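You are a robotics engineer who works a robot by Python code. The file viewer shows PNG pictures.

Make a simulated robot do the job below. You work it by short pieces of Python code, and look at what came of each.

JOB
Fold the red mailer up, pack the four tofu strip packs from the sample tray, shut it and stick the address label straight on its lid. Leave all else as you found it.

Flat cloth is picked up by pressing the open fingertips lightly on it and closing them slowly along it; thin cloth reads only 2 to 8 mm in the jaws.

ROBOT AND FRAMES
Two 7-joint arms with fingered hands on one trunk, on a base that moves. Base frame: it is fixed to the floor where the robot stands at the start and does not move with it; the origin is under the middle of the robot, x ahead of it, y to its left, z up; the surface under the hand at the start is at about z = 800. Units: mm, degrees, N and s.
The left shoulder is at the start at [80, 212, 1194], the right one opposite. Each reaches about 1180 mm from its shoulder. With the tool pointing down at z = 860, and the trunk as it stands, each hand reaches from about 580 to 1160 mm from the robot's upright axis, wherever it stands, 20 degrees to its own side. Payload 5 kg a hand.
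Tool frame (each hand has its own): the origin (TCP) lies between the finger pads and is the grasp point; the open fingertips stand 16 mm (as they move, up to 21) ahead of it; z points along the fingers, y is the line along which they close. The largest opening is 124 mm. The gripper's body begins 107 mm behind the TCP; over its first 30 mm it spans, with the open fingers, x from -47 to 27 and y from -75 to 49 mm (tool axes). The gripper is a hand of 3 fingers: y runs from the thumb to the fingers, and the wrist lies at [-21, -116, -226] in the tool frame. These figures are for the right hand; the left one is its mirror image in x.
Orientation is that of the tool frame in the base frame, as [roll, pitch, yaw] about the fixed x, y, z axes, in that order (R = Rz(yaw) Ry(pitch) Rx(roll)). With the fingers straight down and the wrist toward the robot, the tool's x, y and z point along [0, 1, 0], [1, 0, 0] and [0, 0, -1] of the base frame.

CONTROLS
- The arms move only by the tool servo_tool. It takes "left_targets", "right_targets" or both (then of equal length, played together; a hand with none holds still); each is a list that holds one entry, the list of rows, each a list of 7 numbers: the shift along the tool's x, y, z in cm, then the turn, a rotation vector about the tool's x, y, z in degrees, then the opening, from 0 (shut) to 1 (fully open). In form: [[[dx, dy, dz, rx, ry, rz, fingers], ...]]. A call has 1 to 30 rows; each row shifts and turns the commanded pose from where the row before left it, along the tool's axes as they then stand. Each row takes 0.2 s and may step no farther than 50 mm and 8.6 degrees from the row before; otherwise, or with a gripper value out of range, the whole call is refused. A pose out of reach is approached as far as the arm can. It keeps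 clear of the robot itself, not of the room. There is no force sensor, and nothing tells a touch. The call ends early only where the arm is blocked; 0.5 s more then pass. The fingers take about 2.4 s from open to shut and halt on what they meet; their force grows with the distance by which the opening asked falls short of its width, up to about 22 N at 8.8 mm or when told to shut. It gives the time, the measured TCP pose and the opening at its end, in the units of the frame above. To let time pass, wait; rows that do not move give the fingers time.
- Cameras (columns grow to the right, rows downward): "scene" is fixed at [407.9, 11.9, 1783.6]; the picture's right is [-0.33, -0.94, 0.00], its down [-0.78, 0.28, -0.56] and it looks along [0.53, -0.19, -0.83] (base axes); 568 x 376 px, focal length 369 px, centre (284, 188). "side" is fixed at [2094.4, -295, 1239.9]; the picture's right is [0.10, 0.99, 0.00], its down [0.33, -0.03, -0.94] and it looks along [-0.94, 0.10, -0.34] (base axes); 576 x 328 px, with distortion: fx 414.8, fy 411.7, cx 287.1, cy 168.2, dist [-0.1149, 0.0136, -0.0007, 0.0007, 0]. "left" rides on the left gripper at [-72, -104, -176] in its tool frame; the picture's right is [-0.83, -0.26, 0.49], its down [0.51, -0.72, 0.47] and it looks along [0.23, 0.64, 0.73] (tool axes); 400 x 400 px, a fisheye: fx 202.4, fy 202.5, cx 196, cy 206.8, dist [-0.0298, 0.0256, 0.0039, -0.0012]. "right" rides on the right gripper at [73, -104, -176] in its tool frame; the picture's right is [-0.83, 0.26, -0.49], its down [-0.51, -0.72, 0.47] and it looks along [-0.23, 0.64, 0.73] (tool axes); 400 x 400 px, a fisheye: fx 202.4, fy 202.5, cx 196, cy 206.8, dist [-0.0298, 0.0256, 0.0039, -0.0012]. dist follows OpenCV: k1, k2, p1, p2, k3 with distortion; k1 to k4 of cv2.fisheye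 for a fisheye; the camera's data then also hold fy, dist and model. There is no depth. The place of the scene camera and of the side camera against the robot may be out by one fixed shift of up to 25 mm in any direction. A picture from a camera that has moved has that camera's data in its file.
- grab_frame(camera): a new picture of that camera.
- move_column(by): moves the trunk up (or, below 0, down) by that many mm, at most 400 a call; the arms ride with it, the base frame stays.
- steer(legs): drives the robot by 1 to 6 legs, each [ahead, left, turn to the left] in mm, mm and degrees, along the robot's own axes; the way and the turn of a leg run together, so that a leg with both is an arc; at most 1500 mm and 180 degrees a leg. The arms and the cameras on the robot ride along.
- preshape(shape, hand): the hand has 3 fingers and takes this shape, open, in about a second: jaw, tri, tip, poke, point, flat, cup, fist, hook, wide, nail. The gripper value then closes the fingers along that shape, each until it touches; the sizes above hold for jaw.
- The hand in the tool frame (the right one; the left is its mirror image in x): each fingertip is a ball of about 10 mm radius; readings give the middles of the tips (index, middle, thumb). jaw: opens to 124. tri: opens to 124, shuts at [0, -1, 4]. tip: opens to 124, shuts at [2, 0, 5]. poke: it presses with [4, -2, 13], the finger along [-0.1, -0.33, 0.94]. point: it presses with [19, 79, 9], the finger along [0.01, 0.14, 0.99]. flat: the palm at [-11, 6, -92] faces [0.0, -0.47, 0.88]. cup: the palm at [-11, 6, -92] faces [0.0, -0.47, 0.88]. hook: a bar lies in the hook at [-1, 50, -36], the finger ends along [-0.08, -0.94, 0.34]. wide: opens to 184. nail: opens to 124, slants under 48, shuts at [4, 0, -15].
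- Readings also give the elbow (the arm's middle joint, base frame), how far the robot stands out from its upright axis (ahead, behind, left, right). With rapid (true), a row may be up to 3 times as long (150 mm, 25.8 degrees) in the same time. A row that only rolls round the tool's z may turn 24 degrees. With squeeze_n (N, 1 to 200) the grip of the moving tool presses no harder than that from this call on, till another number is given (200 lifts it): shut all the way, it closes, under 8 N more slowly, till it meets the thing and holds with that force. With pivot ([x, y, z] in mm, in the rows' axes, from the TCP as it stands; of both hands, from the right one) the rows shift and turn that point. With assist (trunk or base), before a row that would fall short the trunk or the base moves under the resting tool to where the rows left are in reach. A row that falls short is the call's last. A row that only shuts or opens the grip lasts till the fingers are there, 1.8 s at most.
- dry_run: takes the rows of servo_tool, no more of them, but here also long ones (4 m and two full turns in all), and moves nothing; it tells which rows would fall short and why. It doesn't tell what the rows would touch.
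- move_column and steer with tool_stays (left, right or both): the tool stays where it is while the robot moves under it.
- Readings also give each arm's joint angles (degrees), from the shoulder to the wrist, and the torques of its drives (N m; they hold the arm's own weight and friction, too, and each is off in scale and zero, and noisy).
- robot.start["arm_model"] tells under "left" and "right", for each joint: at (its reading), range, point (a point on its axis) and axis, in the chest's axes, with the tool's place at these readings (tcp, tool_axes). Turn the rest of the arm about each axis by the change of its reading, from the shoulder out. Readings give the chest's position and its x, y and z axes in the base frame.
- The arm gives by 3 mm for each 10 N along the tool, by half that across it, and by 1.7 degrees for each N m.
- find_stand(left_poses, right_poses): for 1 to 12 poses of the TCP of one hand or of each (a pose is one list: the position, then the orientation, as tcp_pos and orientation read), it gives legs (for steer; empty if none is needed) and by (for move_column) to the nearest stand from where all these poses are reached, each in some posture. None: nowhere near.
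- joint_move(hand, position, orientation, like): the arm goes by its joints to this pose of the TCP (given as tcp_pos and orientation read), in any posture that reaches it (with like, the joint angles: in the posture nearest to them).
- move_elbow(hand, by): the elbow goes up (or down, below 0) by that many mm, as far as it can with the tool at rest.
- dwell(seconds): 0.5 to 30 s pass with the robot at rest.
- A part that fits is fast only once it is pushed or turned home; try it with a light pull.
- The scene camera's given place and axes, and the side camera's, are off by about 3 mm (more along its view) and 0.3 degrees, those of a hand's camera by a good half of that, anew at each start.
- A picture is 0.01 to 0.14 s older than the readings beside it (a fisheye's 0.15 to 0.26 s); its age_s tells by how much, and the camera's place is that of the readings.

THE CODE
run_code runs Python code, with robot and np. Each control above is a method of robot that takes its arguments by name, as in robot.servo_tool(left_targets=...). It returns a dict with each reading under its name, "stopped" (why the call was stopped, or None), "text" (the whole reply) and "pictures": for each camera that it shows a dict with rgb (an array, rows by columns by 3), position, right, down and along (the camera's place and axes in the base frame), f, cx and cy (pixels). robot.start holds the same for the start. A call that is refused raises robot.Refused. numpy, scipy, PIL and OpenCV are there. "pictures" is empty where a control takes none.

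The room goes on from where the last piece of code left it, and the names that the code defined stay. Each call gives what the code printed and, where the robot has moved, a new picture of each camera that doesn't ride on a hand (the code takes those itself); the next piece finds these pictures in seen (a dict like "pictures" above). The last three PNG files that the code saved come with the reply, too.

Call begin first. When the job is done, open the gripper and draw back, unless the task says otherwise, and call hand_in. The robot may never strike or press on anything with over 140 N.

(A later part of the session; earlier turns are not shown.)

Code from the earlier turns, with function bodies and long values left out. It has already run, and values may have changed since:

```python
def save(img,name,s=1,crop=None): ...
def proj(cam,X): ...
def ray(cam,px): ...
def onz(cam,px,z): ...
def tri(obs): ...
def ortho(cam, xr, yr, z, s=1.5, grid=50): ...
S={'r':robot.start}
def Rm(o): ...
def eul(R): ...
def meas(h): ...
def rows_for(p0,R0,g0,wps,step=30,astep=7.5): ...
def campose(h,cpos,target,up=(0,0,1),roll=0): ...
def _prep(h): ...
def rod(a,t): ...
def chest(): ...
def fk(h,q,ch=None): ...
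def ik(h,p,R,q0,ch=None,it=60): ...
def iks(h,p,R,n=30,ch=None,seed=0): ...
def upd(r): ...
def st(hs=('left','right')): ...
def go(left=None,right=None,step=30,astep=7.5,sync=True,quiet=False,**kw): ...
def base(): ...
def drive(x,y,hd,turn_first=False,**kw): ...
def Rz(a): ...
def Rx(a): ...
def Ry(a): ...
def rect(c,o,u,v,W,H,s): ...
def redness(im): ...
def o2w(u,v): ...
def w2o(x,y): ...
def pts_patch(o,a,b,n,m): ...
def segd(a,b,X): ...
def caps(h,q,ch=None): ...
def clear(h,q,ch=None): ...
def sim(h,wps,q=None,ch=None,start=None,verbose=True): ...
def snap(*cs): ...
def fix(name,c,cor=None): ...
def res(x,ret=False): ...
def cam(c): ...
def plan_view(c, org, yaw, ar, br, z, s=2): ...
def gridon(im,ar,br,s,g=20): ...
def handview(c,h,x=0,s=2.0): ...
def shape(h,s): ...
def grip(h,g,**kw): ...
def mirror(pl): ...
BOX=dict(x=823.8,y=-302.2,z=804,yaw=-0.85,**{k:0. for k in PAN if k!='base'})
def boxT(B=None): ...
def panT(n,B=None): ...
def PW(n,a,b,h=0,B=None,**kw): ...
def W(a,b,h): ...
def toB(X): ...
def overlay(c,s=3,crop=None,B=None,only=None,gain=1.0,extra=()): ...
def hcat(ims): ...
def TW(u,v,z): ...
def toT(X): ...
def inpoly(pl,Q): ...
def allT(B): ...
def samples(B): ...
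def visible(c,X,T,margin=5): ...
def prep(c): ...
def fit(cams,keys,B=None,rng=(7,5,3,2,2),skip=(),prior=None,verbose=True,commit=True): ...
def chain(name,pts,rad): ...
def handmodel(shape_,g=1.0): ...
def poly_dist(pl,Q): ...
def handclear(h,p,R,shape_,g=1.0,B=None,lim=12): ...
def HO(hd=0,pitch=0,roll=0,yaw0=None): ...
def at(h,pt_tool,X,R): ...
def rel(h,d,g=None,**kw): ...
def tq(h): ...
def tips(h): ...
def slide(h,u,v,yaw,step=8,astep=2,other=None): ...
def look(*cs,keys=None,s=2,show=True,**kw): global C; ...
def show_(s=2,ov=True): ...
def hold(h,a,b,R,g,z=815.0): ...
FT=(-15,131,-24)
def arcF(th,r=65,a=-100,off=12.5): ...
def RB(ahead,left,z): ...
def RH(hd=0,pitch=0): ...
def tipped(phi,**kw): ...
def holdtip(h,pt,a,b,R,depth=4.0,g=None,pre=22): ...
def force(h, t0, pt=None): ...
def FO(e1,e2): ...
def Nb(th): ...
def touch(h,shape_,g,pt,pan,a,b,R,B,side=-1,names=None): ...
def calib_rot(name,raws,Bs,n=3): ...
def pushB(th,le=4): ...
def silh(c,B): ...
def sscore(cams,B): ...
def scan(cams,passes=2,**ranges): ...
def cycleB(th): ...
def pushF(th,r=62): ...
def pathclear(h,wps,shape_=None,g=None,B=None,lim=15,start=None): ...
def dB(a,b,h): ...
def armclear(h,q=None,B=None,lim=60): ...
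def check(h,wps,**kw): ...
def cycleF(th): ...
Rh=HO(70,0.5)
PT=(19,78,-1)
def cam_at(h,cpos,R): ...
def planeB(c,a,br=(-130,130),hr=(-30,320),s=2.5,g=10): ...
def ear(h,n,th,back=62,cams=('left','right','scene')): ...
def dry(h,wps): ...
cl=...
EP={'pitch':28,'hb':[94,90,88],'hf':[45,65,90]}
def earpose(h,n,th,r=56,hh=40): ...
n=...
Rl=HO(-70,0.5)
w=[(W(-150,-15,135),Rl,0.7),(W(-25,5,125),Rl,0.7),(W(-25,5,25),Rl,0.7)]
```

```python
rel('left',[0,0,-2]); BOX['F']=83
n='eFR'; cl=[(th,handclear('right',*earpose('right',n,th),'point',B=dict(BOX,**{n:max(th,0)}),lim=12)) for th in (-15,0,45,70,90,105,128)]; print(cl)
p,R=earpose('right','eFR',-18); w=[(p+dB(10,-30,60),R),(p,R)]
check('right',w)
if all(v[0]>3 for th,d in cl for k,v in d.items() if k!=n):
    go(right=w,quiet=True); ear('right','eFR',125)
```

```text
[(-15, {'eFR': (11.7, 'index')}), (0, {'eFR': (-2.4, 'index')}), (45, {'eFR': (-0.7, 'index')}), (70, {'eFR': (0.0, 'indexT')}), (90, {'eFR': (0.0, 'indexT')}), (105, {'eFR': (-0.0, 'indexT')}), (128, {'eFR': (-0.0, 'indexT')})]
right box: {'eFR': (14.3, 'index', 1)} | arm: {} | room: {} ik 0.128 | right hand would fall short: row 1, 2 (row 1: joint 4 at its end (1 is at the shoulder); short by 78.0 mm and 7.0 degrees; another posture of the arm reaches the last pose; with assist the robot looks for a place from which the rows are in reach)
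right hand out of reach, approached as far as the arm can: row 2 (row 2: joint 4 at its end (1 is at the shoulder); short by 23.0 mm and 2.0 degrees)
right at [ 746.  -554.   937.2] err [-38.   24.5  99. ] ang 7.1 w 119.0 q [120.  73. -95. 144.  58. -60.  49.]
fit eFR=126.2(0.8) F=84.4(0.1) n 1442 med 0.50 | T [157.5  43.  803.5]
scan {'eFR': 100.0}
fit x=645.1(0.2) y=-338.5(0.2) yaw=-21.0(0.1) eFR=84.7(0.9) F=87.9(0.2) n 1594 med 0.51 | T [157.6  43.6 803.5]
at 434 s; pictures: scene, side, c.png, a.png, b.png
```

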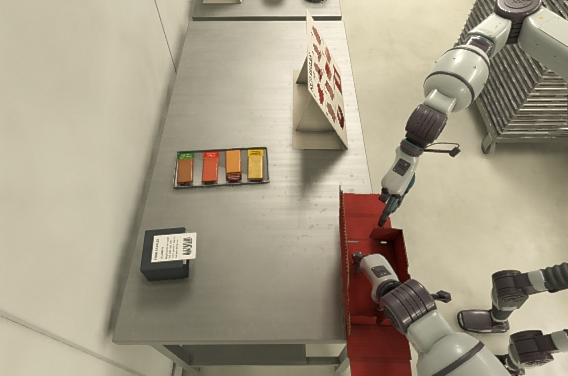

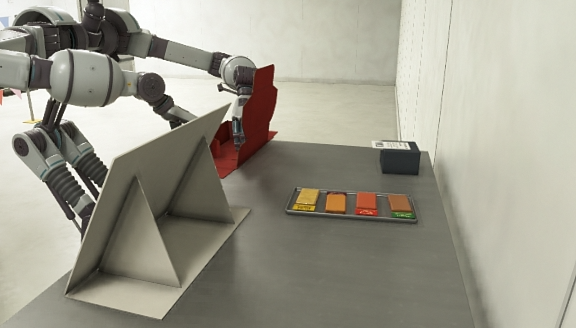

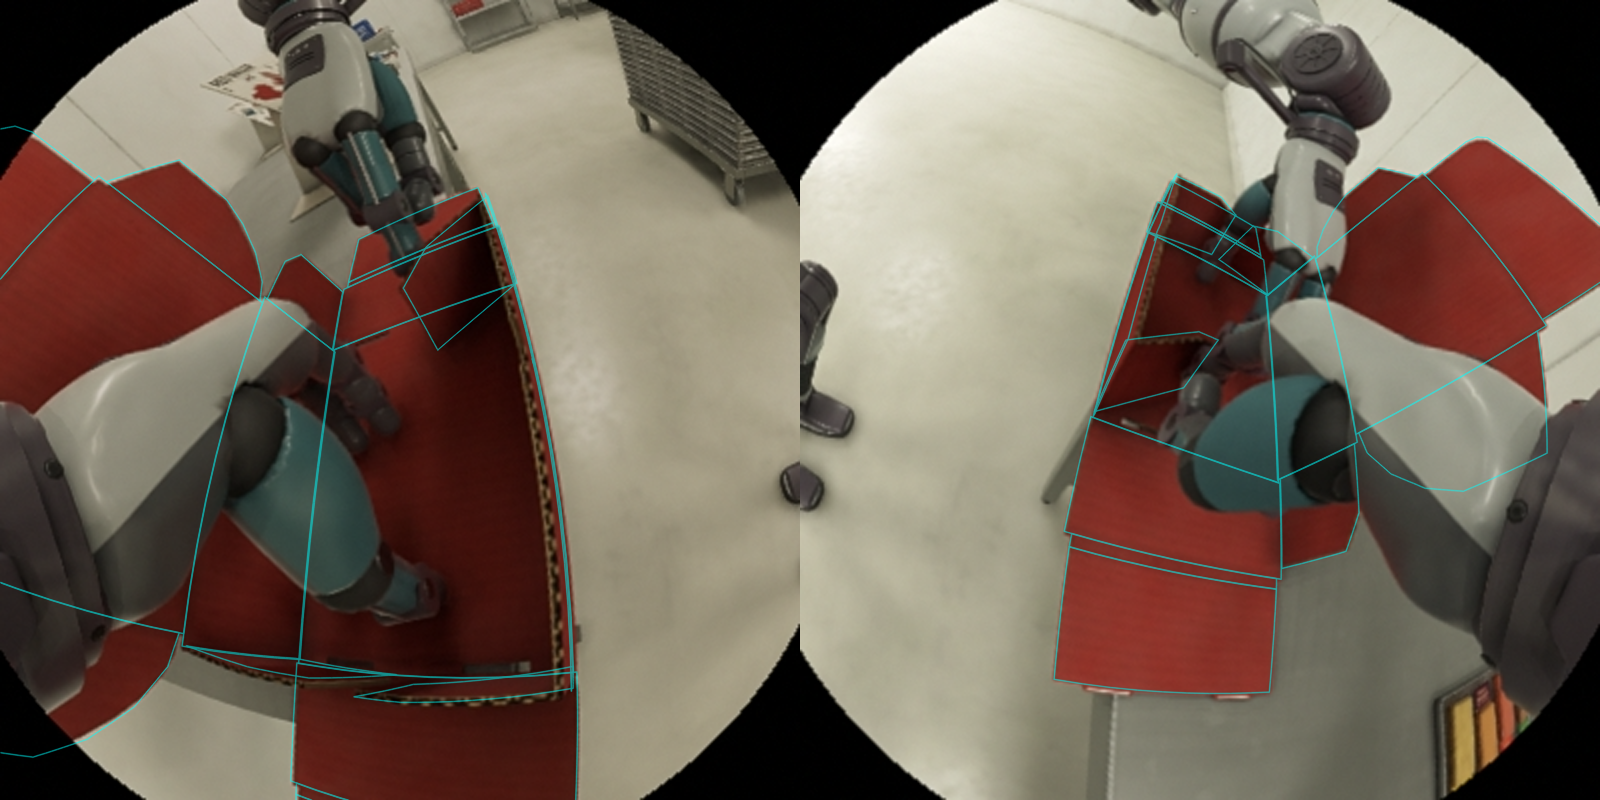

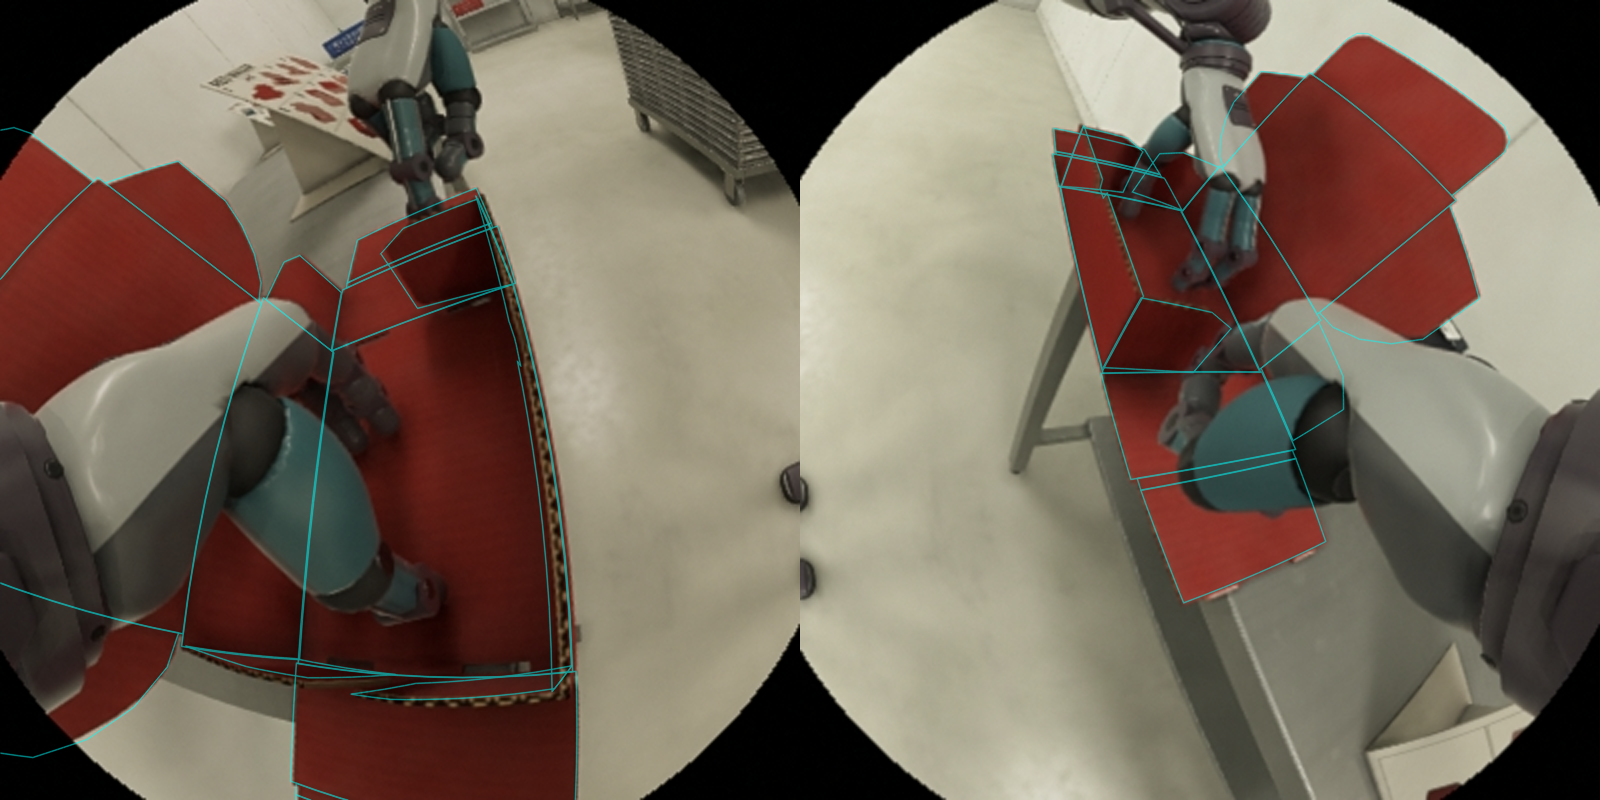

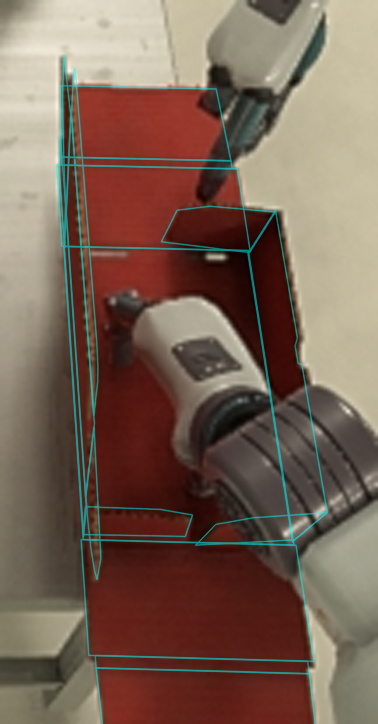

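```python
_go=go
class Halt(Exception): pass
def go(*a,allow=False,**k):
    ok=_go(*a,**k)
    if not ok and not allow: raise Halt('move fell short')
    return ok
p0,R0=earpose('right','eBR',-20); R1=HO(60,0)
w=[(at('right',PT,W(212,0,45),R1),R1),(at('right',PT,W(212,112,45),R1),R1),(p0,R0)]
check('right',w); sim('right',w+[earpose('right','eBR',t) for t in (0,30,60,90,125)])
n='eBR'; print([(th,handclear('right',*earpose('right',n,th),'point',B=dict(BOX,**{n:max(th,0)}),lim=12)) for th in (-15,0,45,70,90,105,128)])
```

```text
right box: {'eBR': (10.7, 'thumbT', 2)} | arm: {} | room: {'card': (63, 'wrist')} ik 0.000 | every row is in reach
sim right err 0.000 margin 27 {'card': (63, 'wrist'), 'wall': (540, 'hand'), 'disp': (398, 'hand'), 'table': (103, 'hand')} q_end [ 118.   57. -102.  104.  103.  -43.  -30.]
[(-15, {'eBR': (10.6, 'thumbT')}), (0, {'eBR': (-2.7, 'index')}), (45, {'eBR': (-0.0, 'index')}), (70, {'eBR': (0.0, 'indexT')}), (90, {'eBR': (0.0, 'indexT')}), (105, {'eBR': (-0.0, 'indexT')}), (128, {'eBR': (-0.0, 'indexT')})]
at 434 s; pictures: scene, side
```

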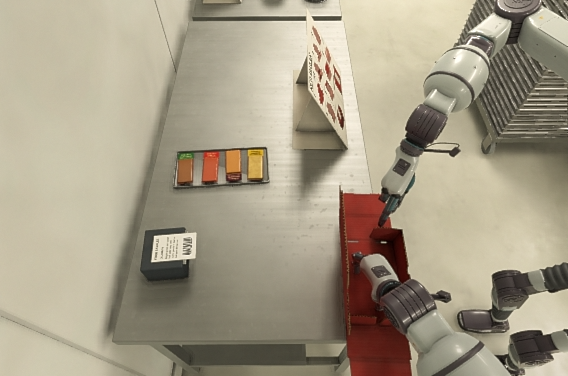

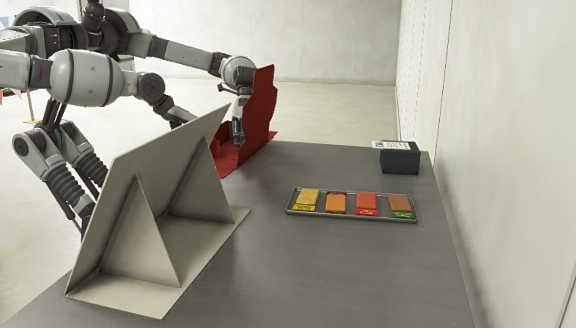

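```python
go(right=w,step=18,quiet=True); print(clear('right',np.array(S['r']['right_joint angles'])))
ear('right','eBR',124)
```

```text
{'card': (63, 'wrist'), 'wall': (541, 'hand'), 'disp': (399, 'hand'), 'table': (105, 'hand')}
fit eBR=125.1(0.5) B=81.6(0.1) n 1351 med 0.58 | T [157.6  43.6 803.5]
scan {'eBR': 86.0}
fit x=645.0(0.1) y=-338.6(0.1) yaw=-21.0(0.1) eBR=85.5(0.7) B=83.1(0.1) n 1515 med 0.50 | T [157.5  43.5 803.5]
at 446 s; pictures: scene, side, c.png, a.png, b.png
```

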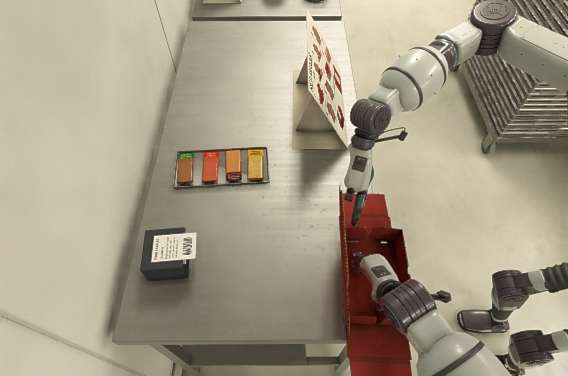

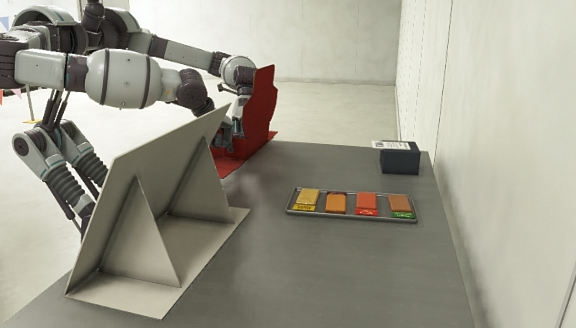

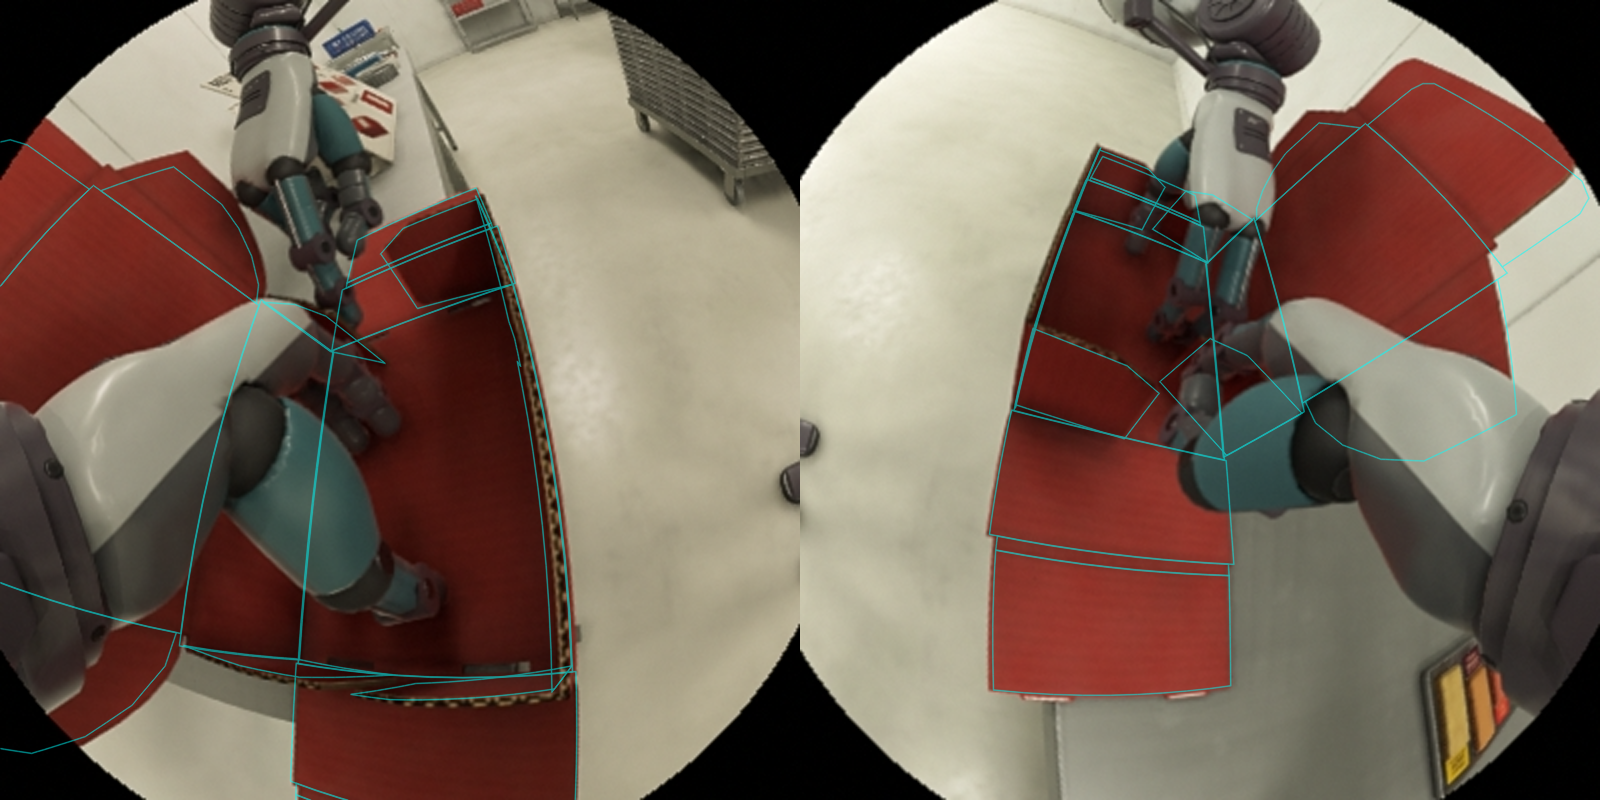

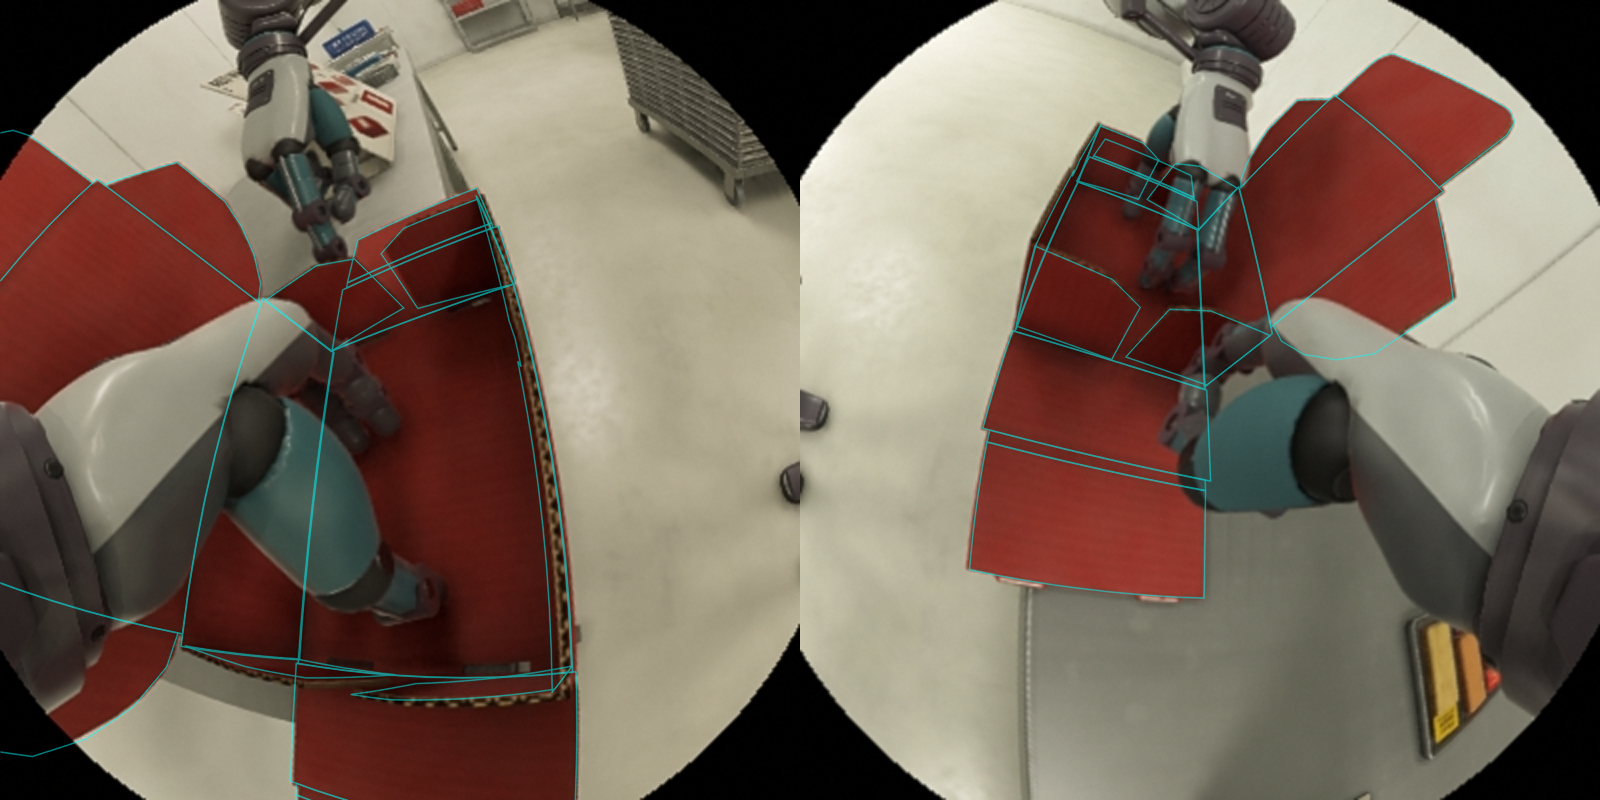

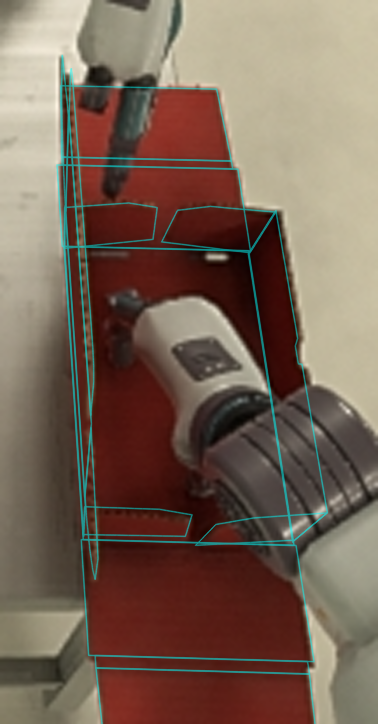

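```python
R1=HO(55,0)
go(right=[(at('right',PT,W(195,20,70),R1),R1),(at('right',PT,W(230,-90,110),R1),R1)],step=20,quiet=True); shape('right','flat')
rel('left',[0,0,14]); Rl=HO(-55,0.5)
w=[(W(-35,3,32),Rl,0.3),(W(-52,0,30),Rl,0.3)]; check('left',w); go(left=w,step=10,quiet=True); grip('left',0.3)
hold('left',-52,0,Rl,0.3,z=811.5)
def sideB(s,th,ph): n='R' if s>0 else 'L'; return dict(BOX,**{'s'+n:th,'p'+n:ph/2,'i'+n:ph/2})
def sidepose(h,th,ph,r=50):
    s=1 if h=='right' else -1; n='R' if s>0 else 'L'; tot=th+ph; B=sideB(s,th,ph)
    b=np.interp(tot,[0,12,45],[-56,-56,-8]); hd=s*np.interp(tot,[0,20,70,130],[35,35,65,75]); pt=np.interp(tot,[0,20,90,150,200],[36,34,22,5,-12])
    R=HO(hd,pt,s*np.interp(tot,[0,90,180],[0,0,-8]))
    return touch(h,'flat',1,FT,'i'+n,s*(205.5+r),b,R,B),R
for th,ph in [(-5,0),(0,0),(10,2),(20,4),(35,6),(50,8),(70,10),(90,12),(90,35),(90,60),(90,85),(90,105)]:
    B=sideB(1,max(th,0),ph); print(th,ph,{k:v for k,v in handclear('right',*sidepose('right',th,ph),'flat',B=B,lim=14).items()},{k:v for k,v in handclear('left',*meas('left'),'jaw',0.3,B=B,lim=25).items() if k[0] in 'ie'})
p,R=sidepose('right',-5,0); w=[(p+dB(20,-70,90),R),(p+dB(20,-60,0),R),(p,R)]
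check('right',w); sim('right',w+[sidepose('right',*a) for a in [(20,4),(50,8),(90,12),(90,60),(90,105)]])
```

```text
left box: {'base': (11.4, 'midT', 0), 'TABLE': (13.6, 'midT', 0)} | arm: {} | room: {} ik 0.001 | every row is in reach
hold [-51.4  -0.4  15.8] tips z [814.  814.5 815.6] dtq [-9.7 -0.6 -8.7 -2.9  0.1 -1.4 -0.1]
-5 0 {'iR': (9.3, 'mid'), 'TABLE': (9.2, 'midT')} {'eFL': (20.2, 'thumb')}
0 0 {'iR': (-2.4, 'mid'), 'TABLE': (9.3, 'midT')} {'eFL': (20.2, 'thumb')}
10 2 {'iR': (-0.4, 'mid')} {'eFL': (20.2, 'thumb')}
20 4 {'iR': (-0.0, 'indexT')} {'eFL': (20.2, 'thumb')}
35 6 {'iR': (-0.0, 'indexT')} {'eFL': (20.2, 'thumb')}
50 8 {'iR': (-0.0, 'indexT')} {'eFL': (20.2, 'thumb')}
70 10 {'iR': (0.0, 'midT')} {'eFL': (20.2, 'thumb')}
90 12 {'iR': (0.0, 'midT')} {'eFL': (20.2, 'thumb')}
90 35 {'iR': (-0.0, 'midT')} {'eFL': (20.2, 'thumb')}
90 60 {'iR': (-0.0, 'midT')} {'eFL': (20.2, 'thumb')}
90 85 {'iR': (0.0, 'midT')} {'eFL': (20.2, 'thumb')}
90 105 {'iR': (0.0, 'midT')} {'eFL': (20.2, 'thumb')}
right box: {'iR': (9.3, 'mid', 2), 'TABLE': (9.2, 'midT', 2)} | arm: {} | room: {} ik 0.010 | every row is in reach
sim right err 0.010 margin 2 {'card': (166, 'hand'), 'wall': (707, 'fing'), 'disp': (558, 'hand'), 'table': (82, 'hand')} q_end [ 156.   48. -145.  120.  -81.   29.  162.]
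at 455 s; pictures: scene, side
```

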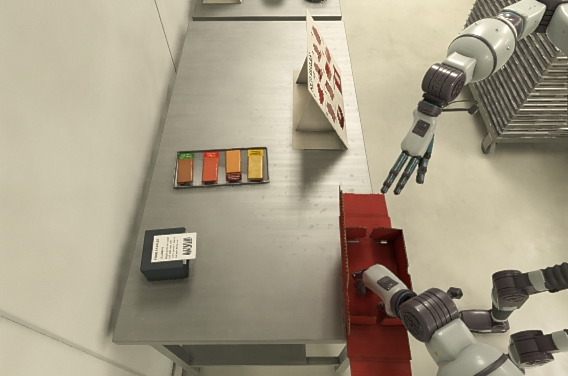

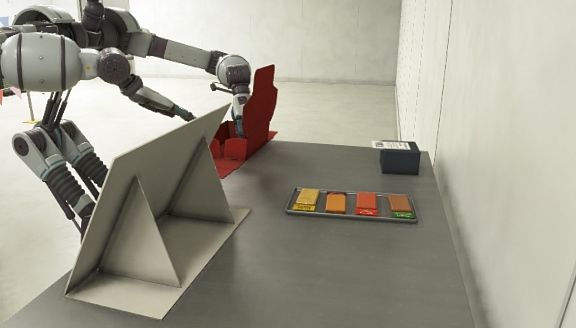

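```python
seq=[(0,0),(10,2),(20,4),(35,6),(50,8),(70,10),(90,12),(90,35),(90,60),(90,85),(90,105)]
d=dry('right',w+[sidepose('right',*a) for a in seq]); print(d)
go(right=w[:2],step=20); go(right=w[2:],step=10)
go(right=[sidepose('right',*a) for a in seq[:5]],step=7,astep=3); BOX.update(sideB(1,50,8))
look('left','right','scene',keys=['x','y','yaw','sR','pR','iR'],rng=(9,6,4,2,2))
```

```text
every row is in reach
right at [ 867.4 -639.5  684.1] err [ 0.7 -1.5  1.4] ang 0.4 w 118.8 q [ -4.  22.  20. 120.  92. -42. -67.]
right at [ 868.3 -573.2  683.2] err [-1.3  1.6  0.5] ang 0.5 w 118.8 q [  5.  24.  15. 117.  85. -41. -61.]
right at [ 894.4 -516.5  821.4] err [ 1.9 -0.5 -0.7] ang 0.5 w 118.8 q [ 25.  44.   9. 115.  93. -62. -49.]
fit x=644.2(0.2) y=-338.6(0.1) yaw=-21.1(0.1) sR=54.8(0.6) pR=-34.4(5.0) iR=39.9(5.1) n 1570 med 0.51 | T [156.8  43.3 803.5]
at 471 s; pictures: scene, side, a.png, b.png
```

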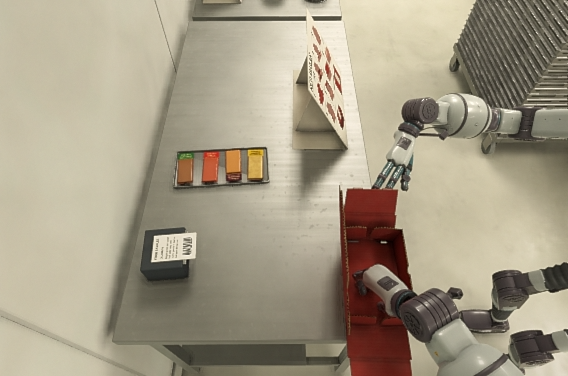

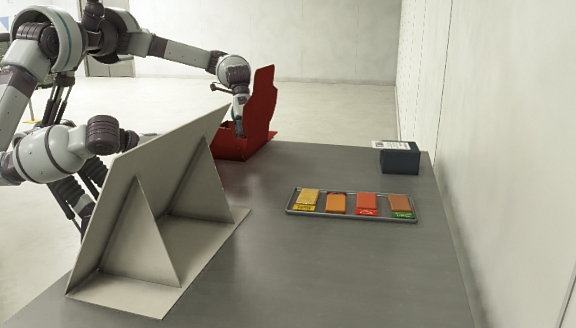

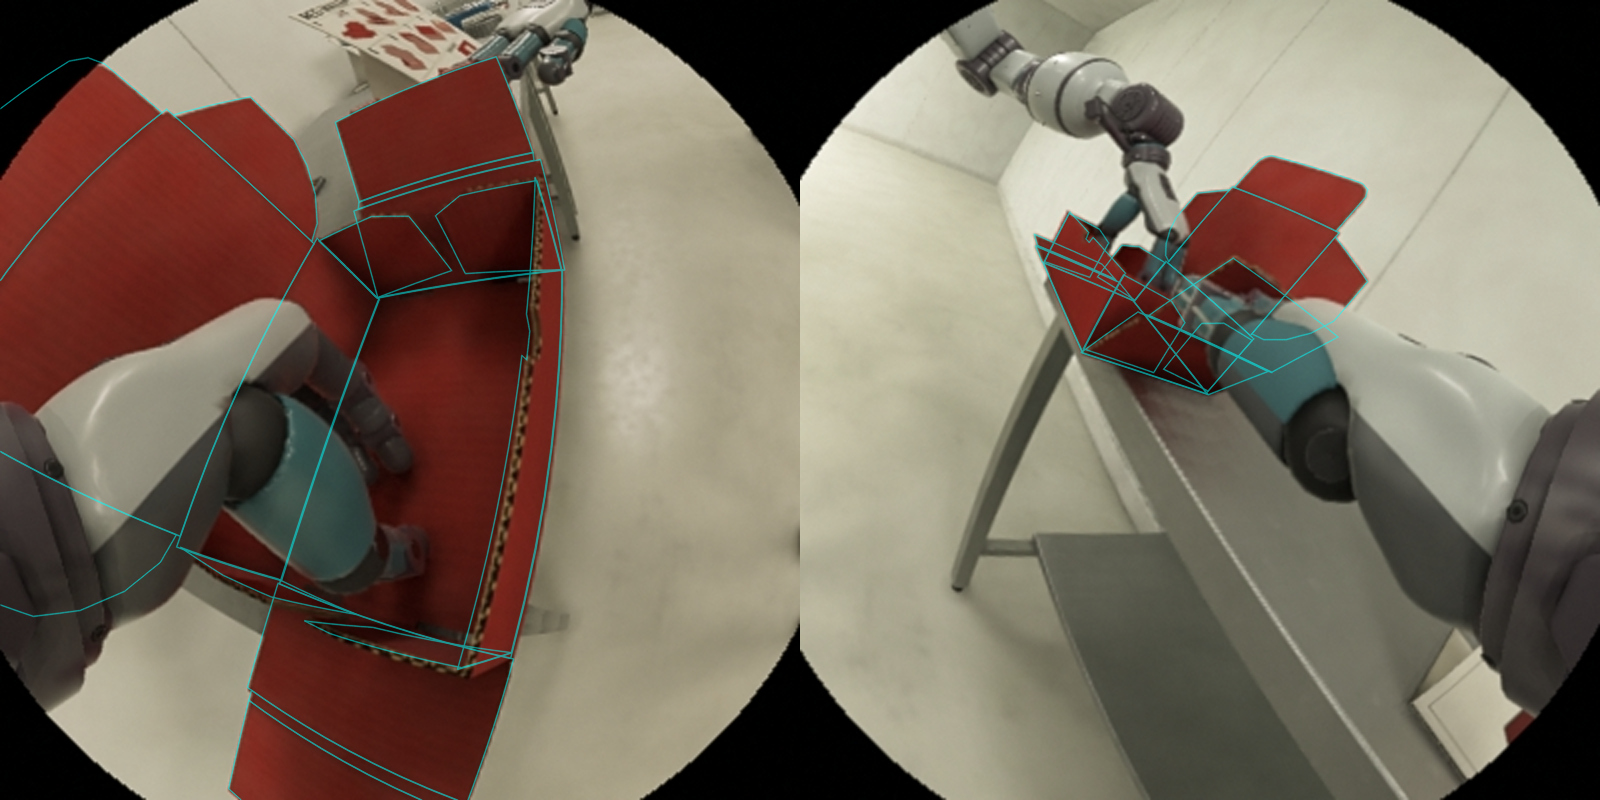

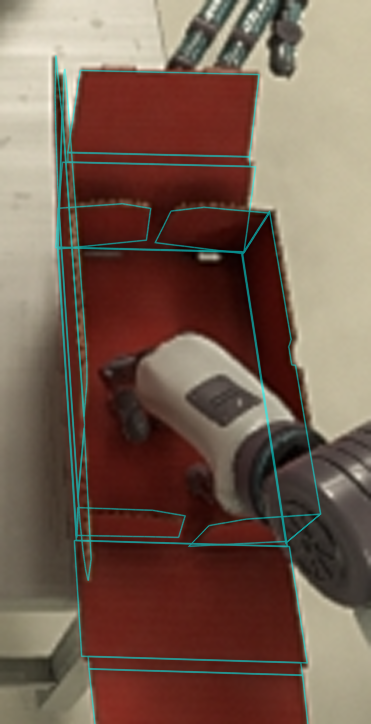

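```python
print(clear('right',np.array(S['r']['right_joint angles'])),toT(S['r']['right_elbow']))
BOX.update(sideB(1,52,6)); fit(list(C.values()),['sR','iR'])
w=[sidepose('right',*a) for a in seq[5:]]
sim('right',w); print(robot.dry_run(right_targets=[rows_for(*meas('right'),1,[(p,R,1) for p,R in w],200,40)])['text'])
```

```text
{'card': (165, 'hand'), 'wall': (724, 'fing'), 'disp': (631, 'hand'), 'table': (85, 'hand')} [ 696.2 -559.1  853.3]
fit sR=53.0(0.5) iR=0.6(1.3) n 1563 med 0.50 | T [156.8  43.3 803.5]
sim right err 0.000 margin 24 {'card': (170, 'thumb'), 'wall': (707, 'fing'), 'disp': (558, 'hand'), 'table': (98, 'hand')} q_end [ 66.  45. -31. 120.  68. -91. -25.]
every row is in reach
right fingertips at the last pose, as now bent (base frame): [[686.0, -397.0, 890.0], [698.0, -366.0, 884.0], [699.0, -457.0, 919.0]]
at 471 s; pictures: scene, side
```

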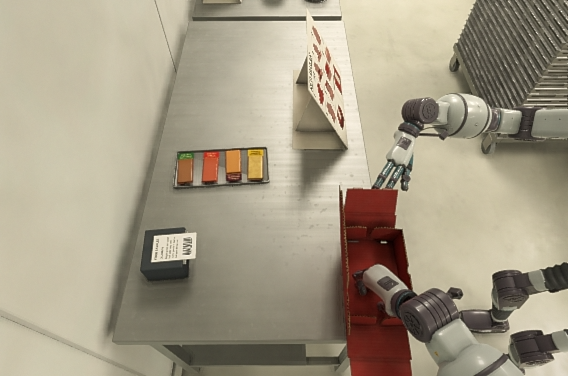

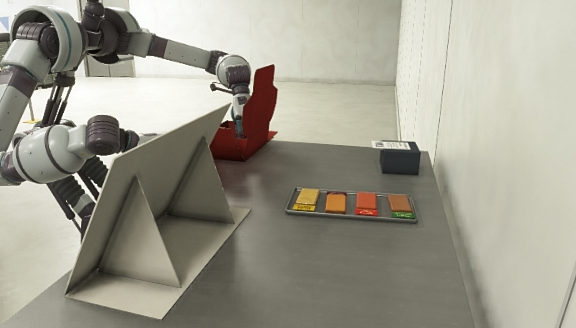

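```python
seq2=[(62,6),(72,6),(82,7),(90,8),(90,20),(90,35)]
go(right=[sidepose('right',*a) for a in seq2],step=6,astep=3); BOX.update(sideB(1,89,35))
look('left','right','scene',keys=['x','y','yaw','sR','iR','F','B'],rng=(9,6,4,2,2)); print(toB(tips('left')))
```

```text
right at [ 822.6 -461.8  886. ] err [-1.   3.1  0.7] ang 0.5 w 0.0 q [ 51.  47. -13. 116.  86. -76. -39.]
fit x=644.9(0.2) y=-339.3(0.1) yaw=-21.0(0.1) sR=93.6(0.5) iR=15.3(0.9) F=87.7(0.2) B=83.3(0.1) n 1520 med 0.52 | T [157.6  42.8 803.5]
[[-25.9   7.6  11. ]
 [-37.8  28.2  11.2]
 [-76.6 -15.3  12.2]]
at 476 s; pictures: scene, side, a.png, b.png
```

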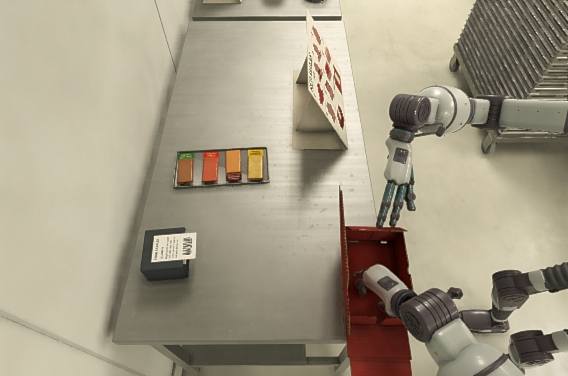

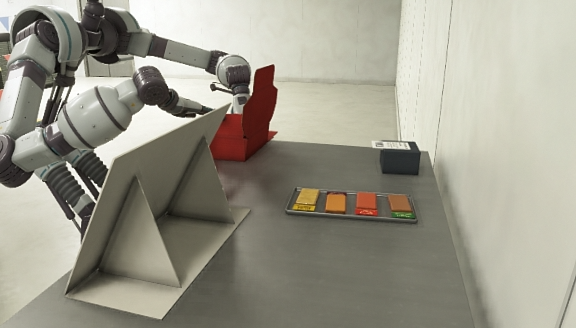

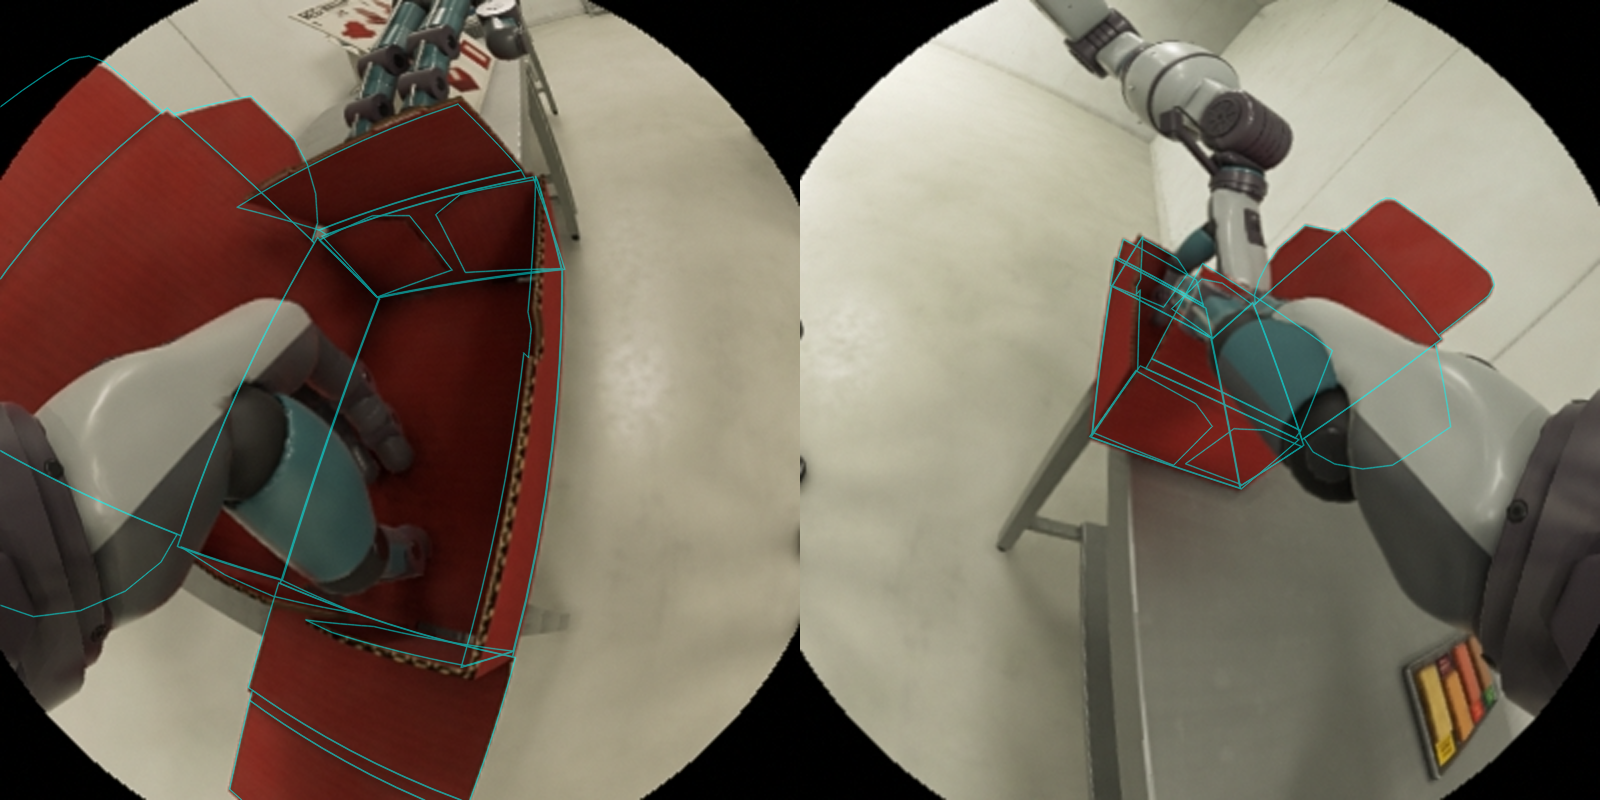

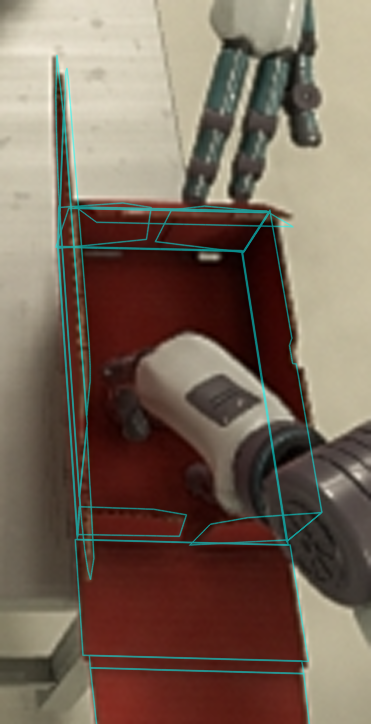

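```python
go(right=[sidepose('right',90,p) for p in (48,62,75)],step=6,astep=3); BOX.update(sideB(1,90,72))
look('left','right','scene',keys=['sR','iR'],rng=(9,6,4,2,2),show=False); save(hcat([overlay(C[k],2) for k in ('left','right')]),'c.png'); print(toB(tips('left'))[:,2])
go(right=[sidepose('right',90,p,r) for p,r in ((85,49),(95,47),(105,45))],step=6,astep=3); BOX.update(sideB(1,88,103))
look('left','right','scene',keys=['sR','iR','pR'],rng=(9,6,4,2,2)); print(toB(tips('left'))[:,2],toB(tips('right')))
```

```text
right at [ 806.5 -460.2  887. ] err [ 1.2 -2.  -0. ] ang 0.3 w 0.0 q [ 60.  46. -22. 119.  75. -84. -31.]
fit sR=91.4(0.3) iR=34.2(0.6) n 1479 med 0.50 | T [157.6  42.8 803.5]
[ 9.7 11.7 12.5]
right at [ 801.7 -460.   885.1] err [-1.1  0.6  1.1] ang 0.4 w 0.0 q [ 65.  45. -29. 120.  68. -91. -26.]
fit sR=90.8(0.4) iR=43.4(3.5) pR=51.8(3.4) n 1401 med 0.50 | T [157.6  42.8 803.5]
[11.5 11.6 12.3] [[ 67.2 -42.2  87.9]
 [ 64.4  -8.7  84.2]
 [ 99.2 -92.6 118.1]]
at 481 s; pictures: scene, side, c.png, a.png, b.png
```

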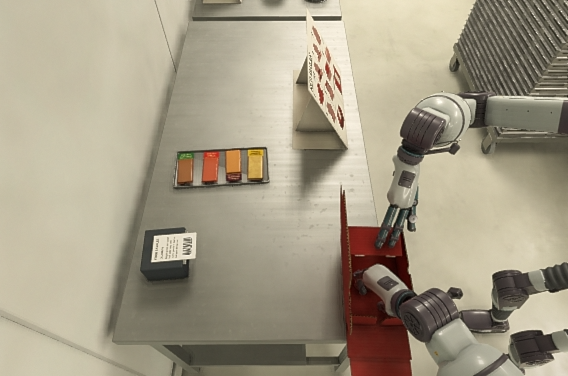

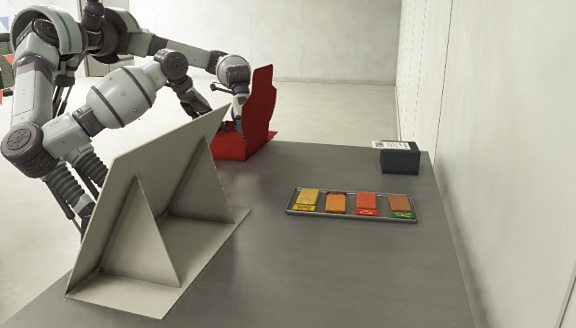

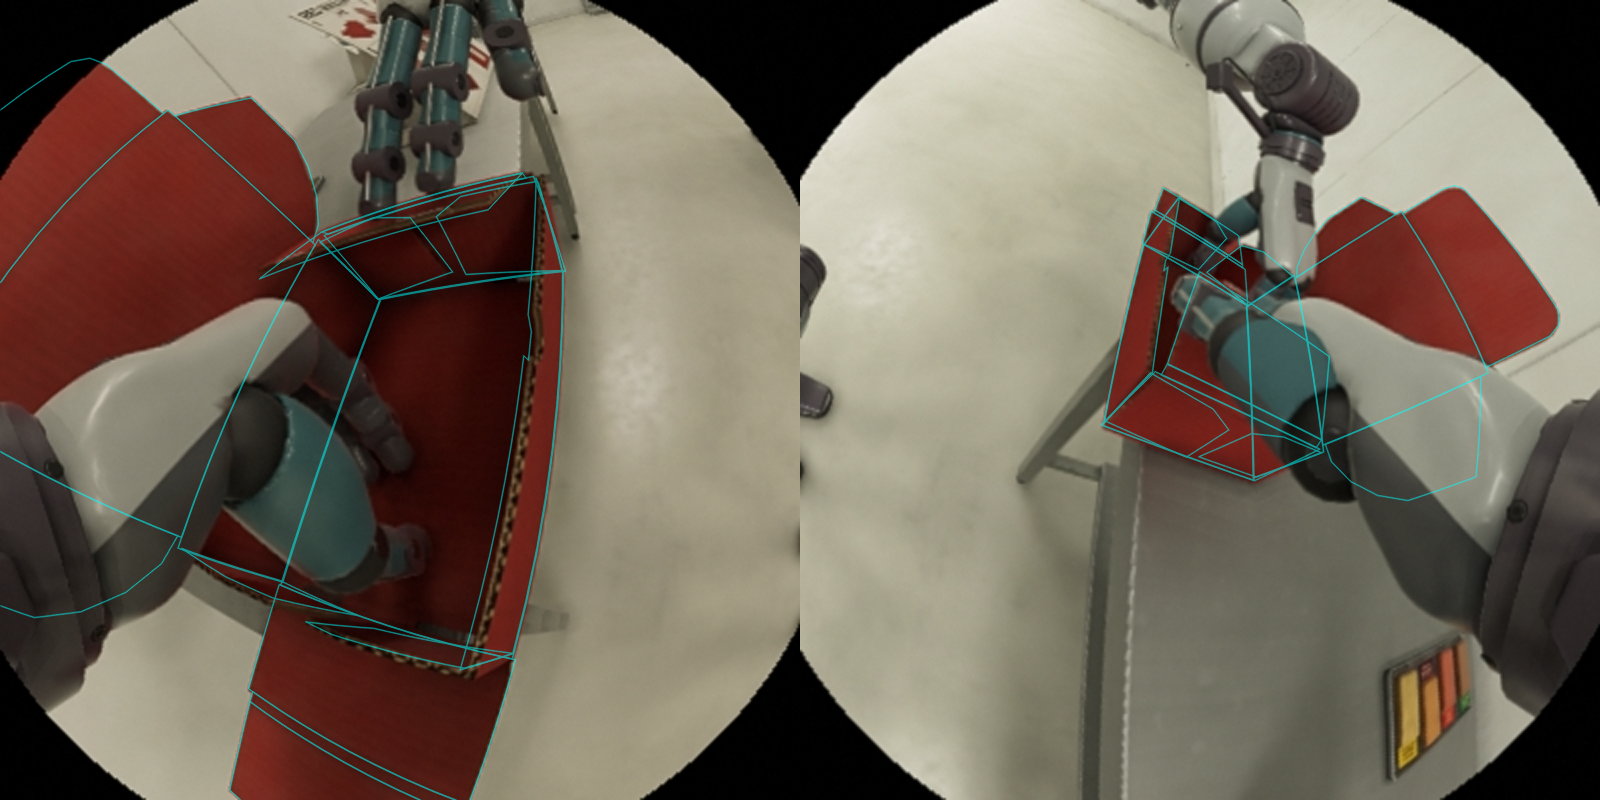

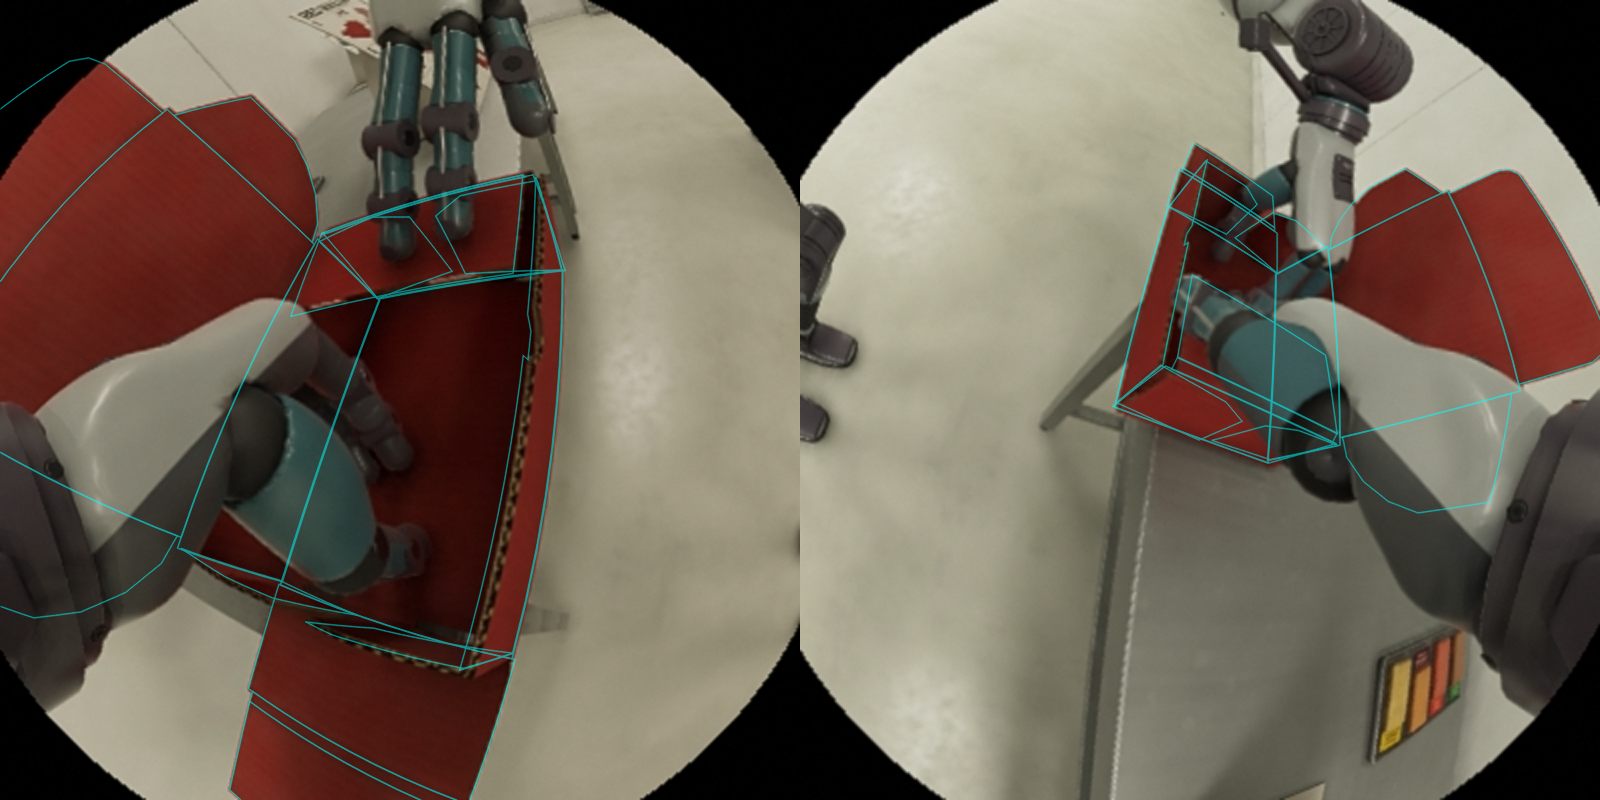

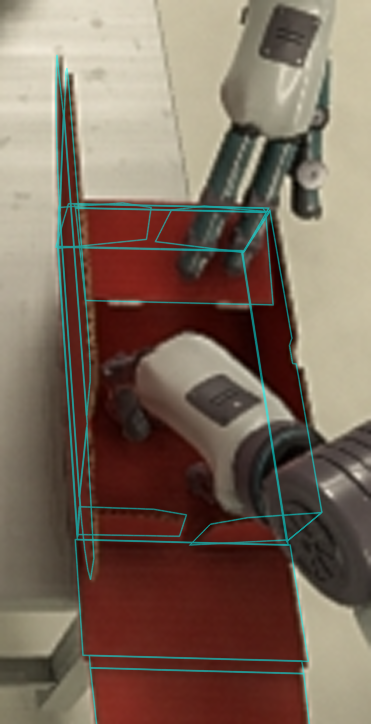

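```python
back=[(90,90),(88,72),(80,58),(70,48),(58,40),(48,30)]
go(right=[sidepose('right',*a,r=45) for a in back],step=8,astep=4); BOX.update(sideB(1,58,50))
look('left','right','scene',show=False); scan(list(C.values()),2,sR=(40,90,2),iR=(0,70,3))
fit(list(C.values()),['x','y','yaw','sR','iR','pR','F','B'],prior={'pR':10}); show_()
```

```text
right at [ 894.  -504.2  832.9] err [ 1.1  0.6 -1.8] ang 0.7 w 0.0 q [ 33.  48.   2. 111.  97. -68. -52.]
scan {'sR': 72.0, 'iR': 27.0}
fit x=644.2(0.2) y=-338.3(0.2) yaw=-21.2(0.1) sR=66.4(0.6) iR=2.1(6.2) pR=52.6(6.0) F=87.5(0.2) B=84.5(0.1) n 1626 med 0.51 | T [156.6  43.5 803.5]
at 486 s; pictures: scene, side, a.png, b.png
```

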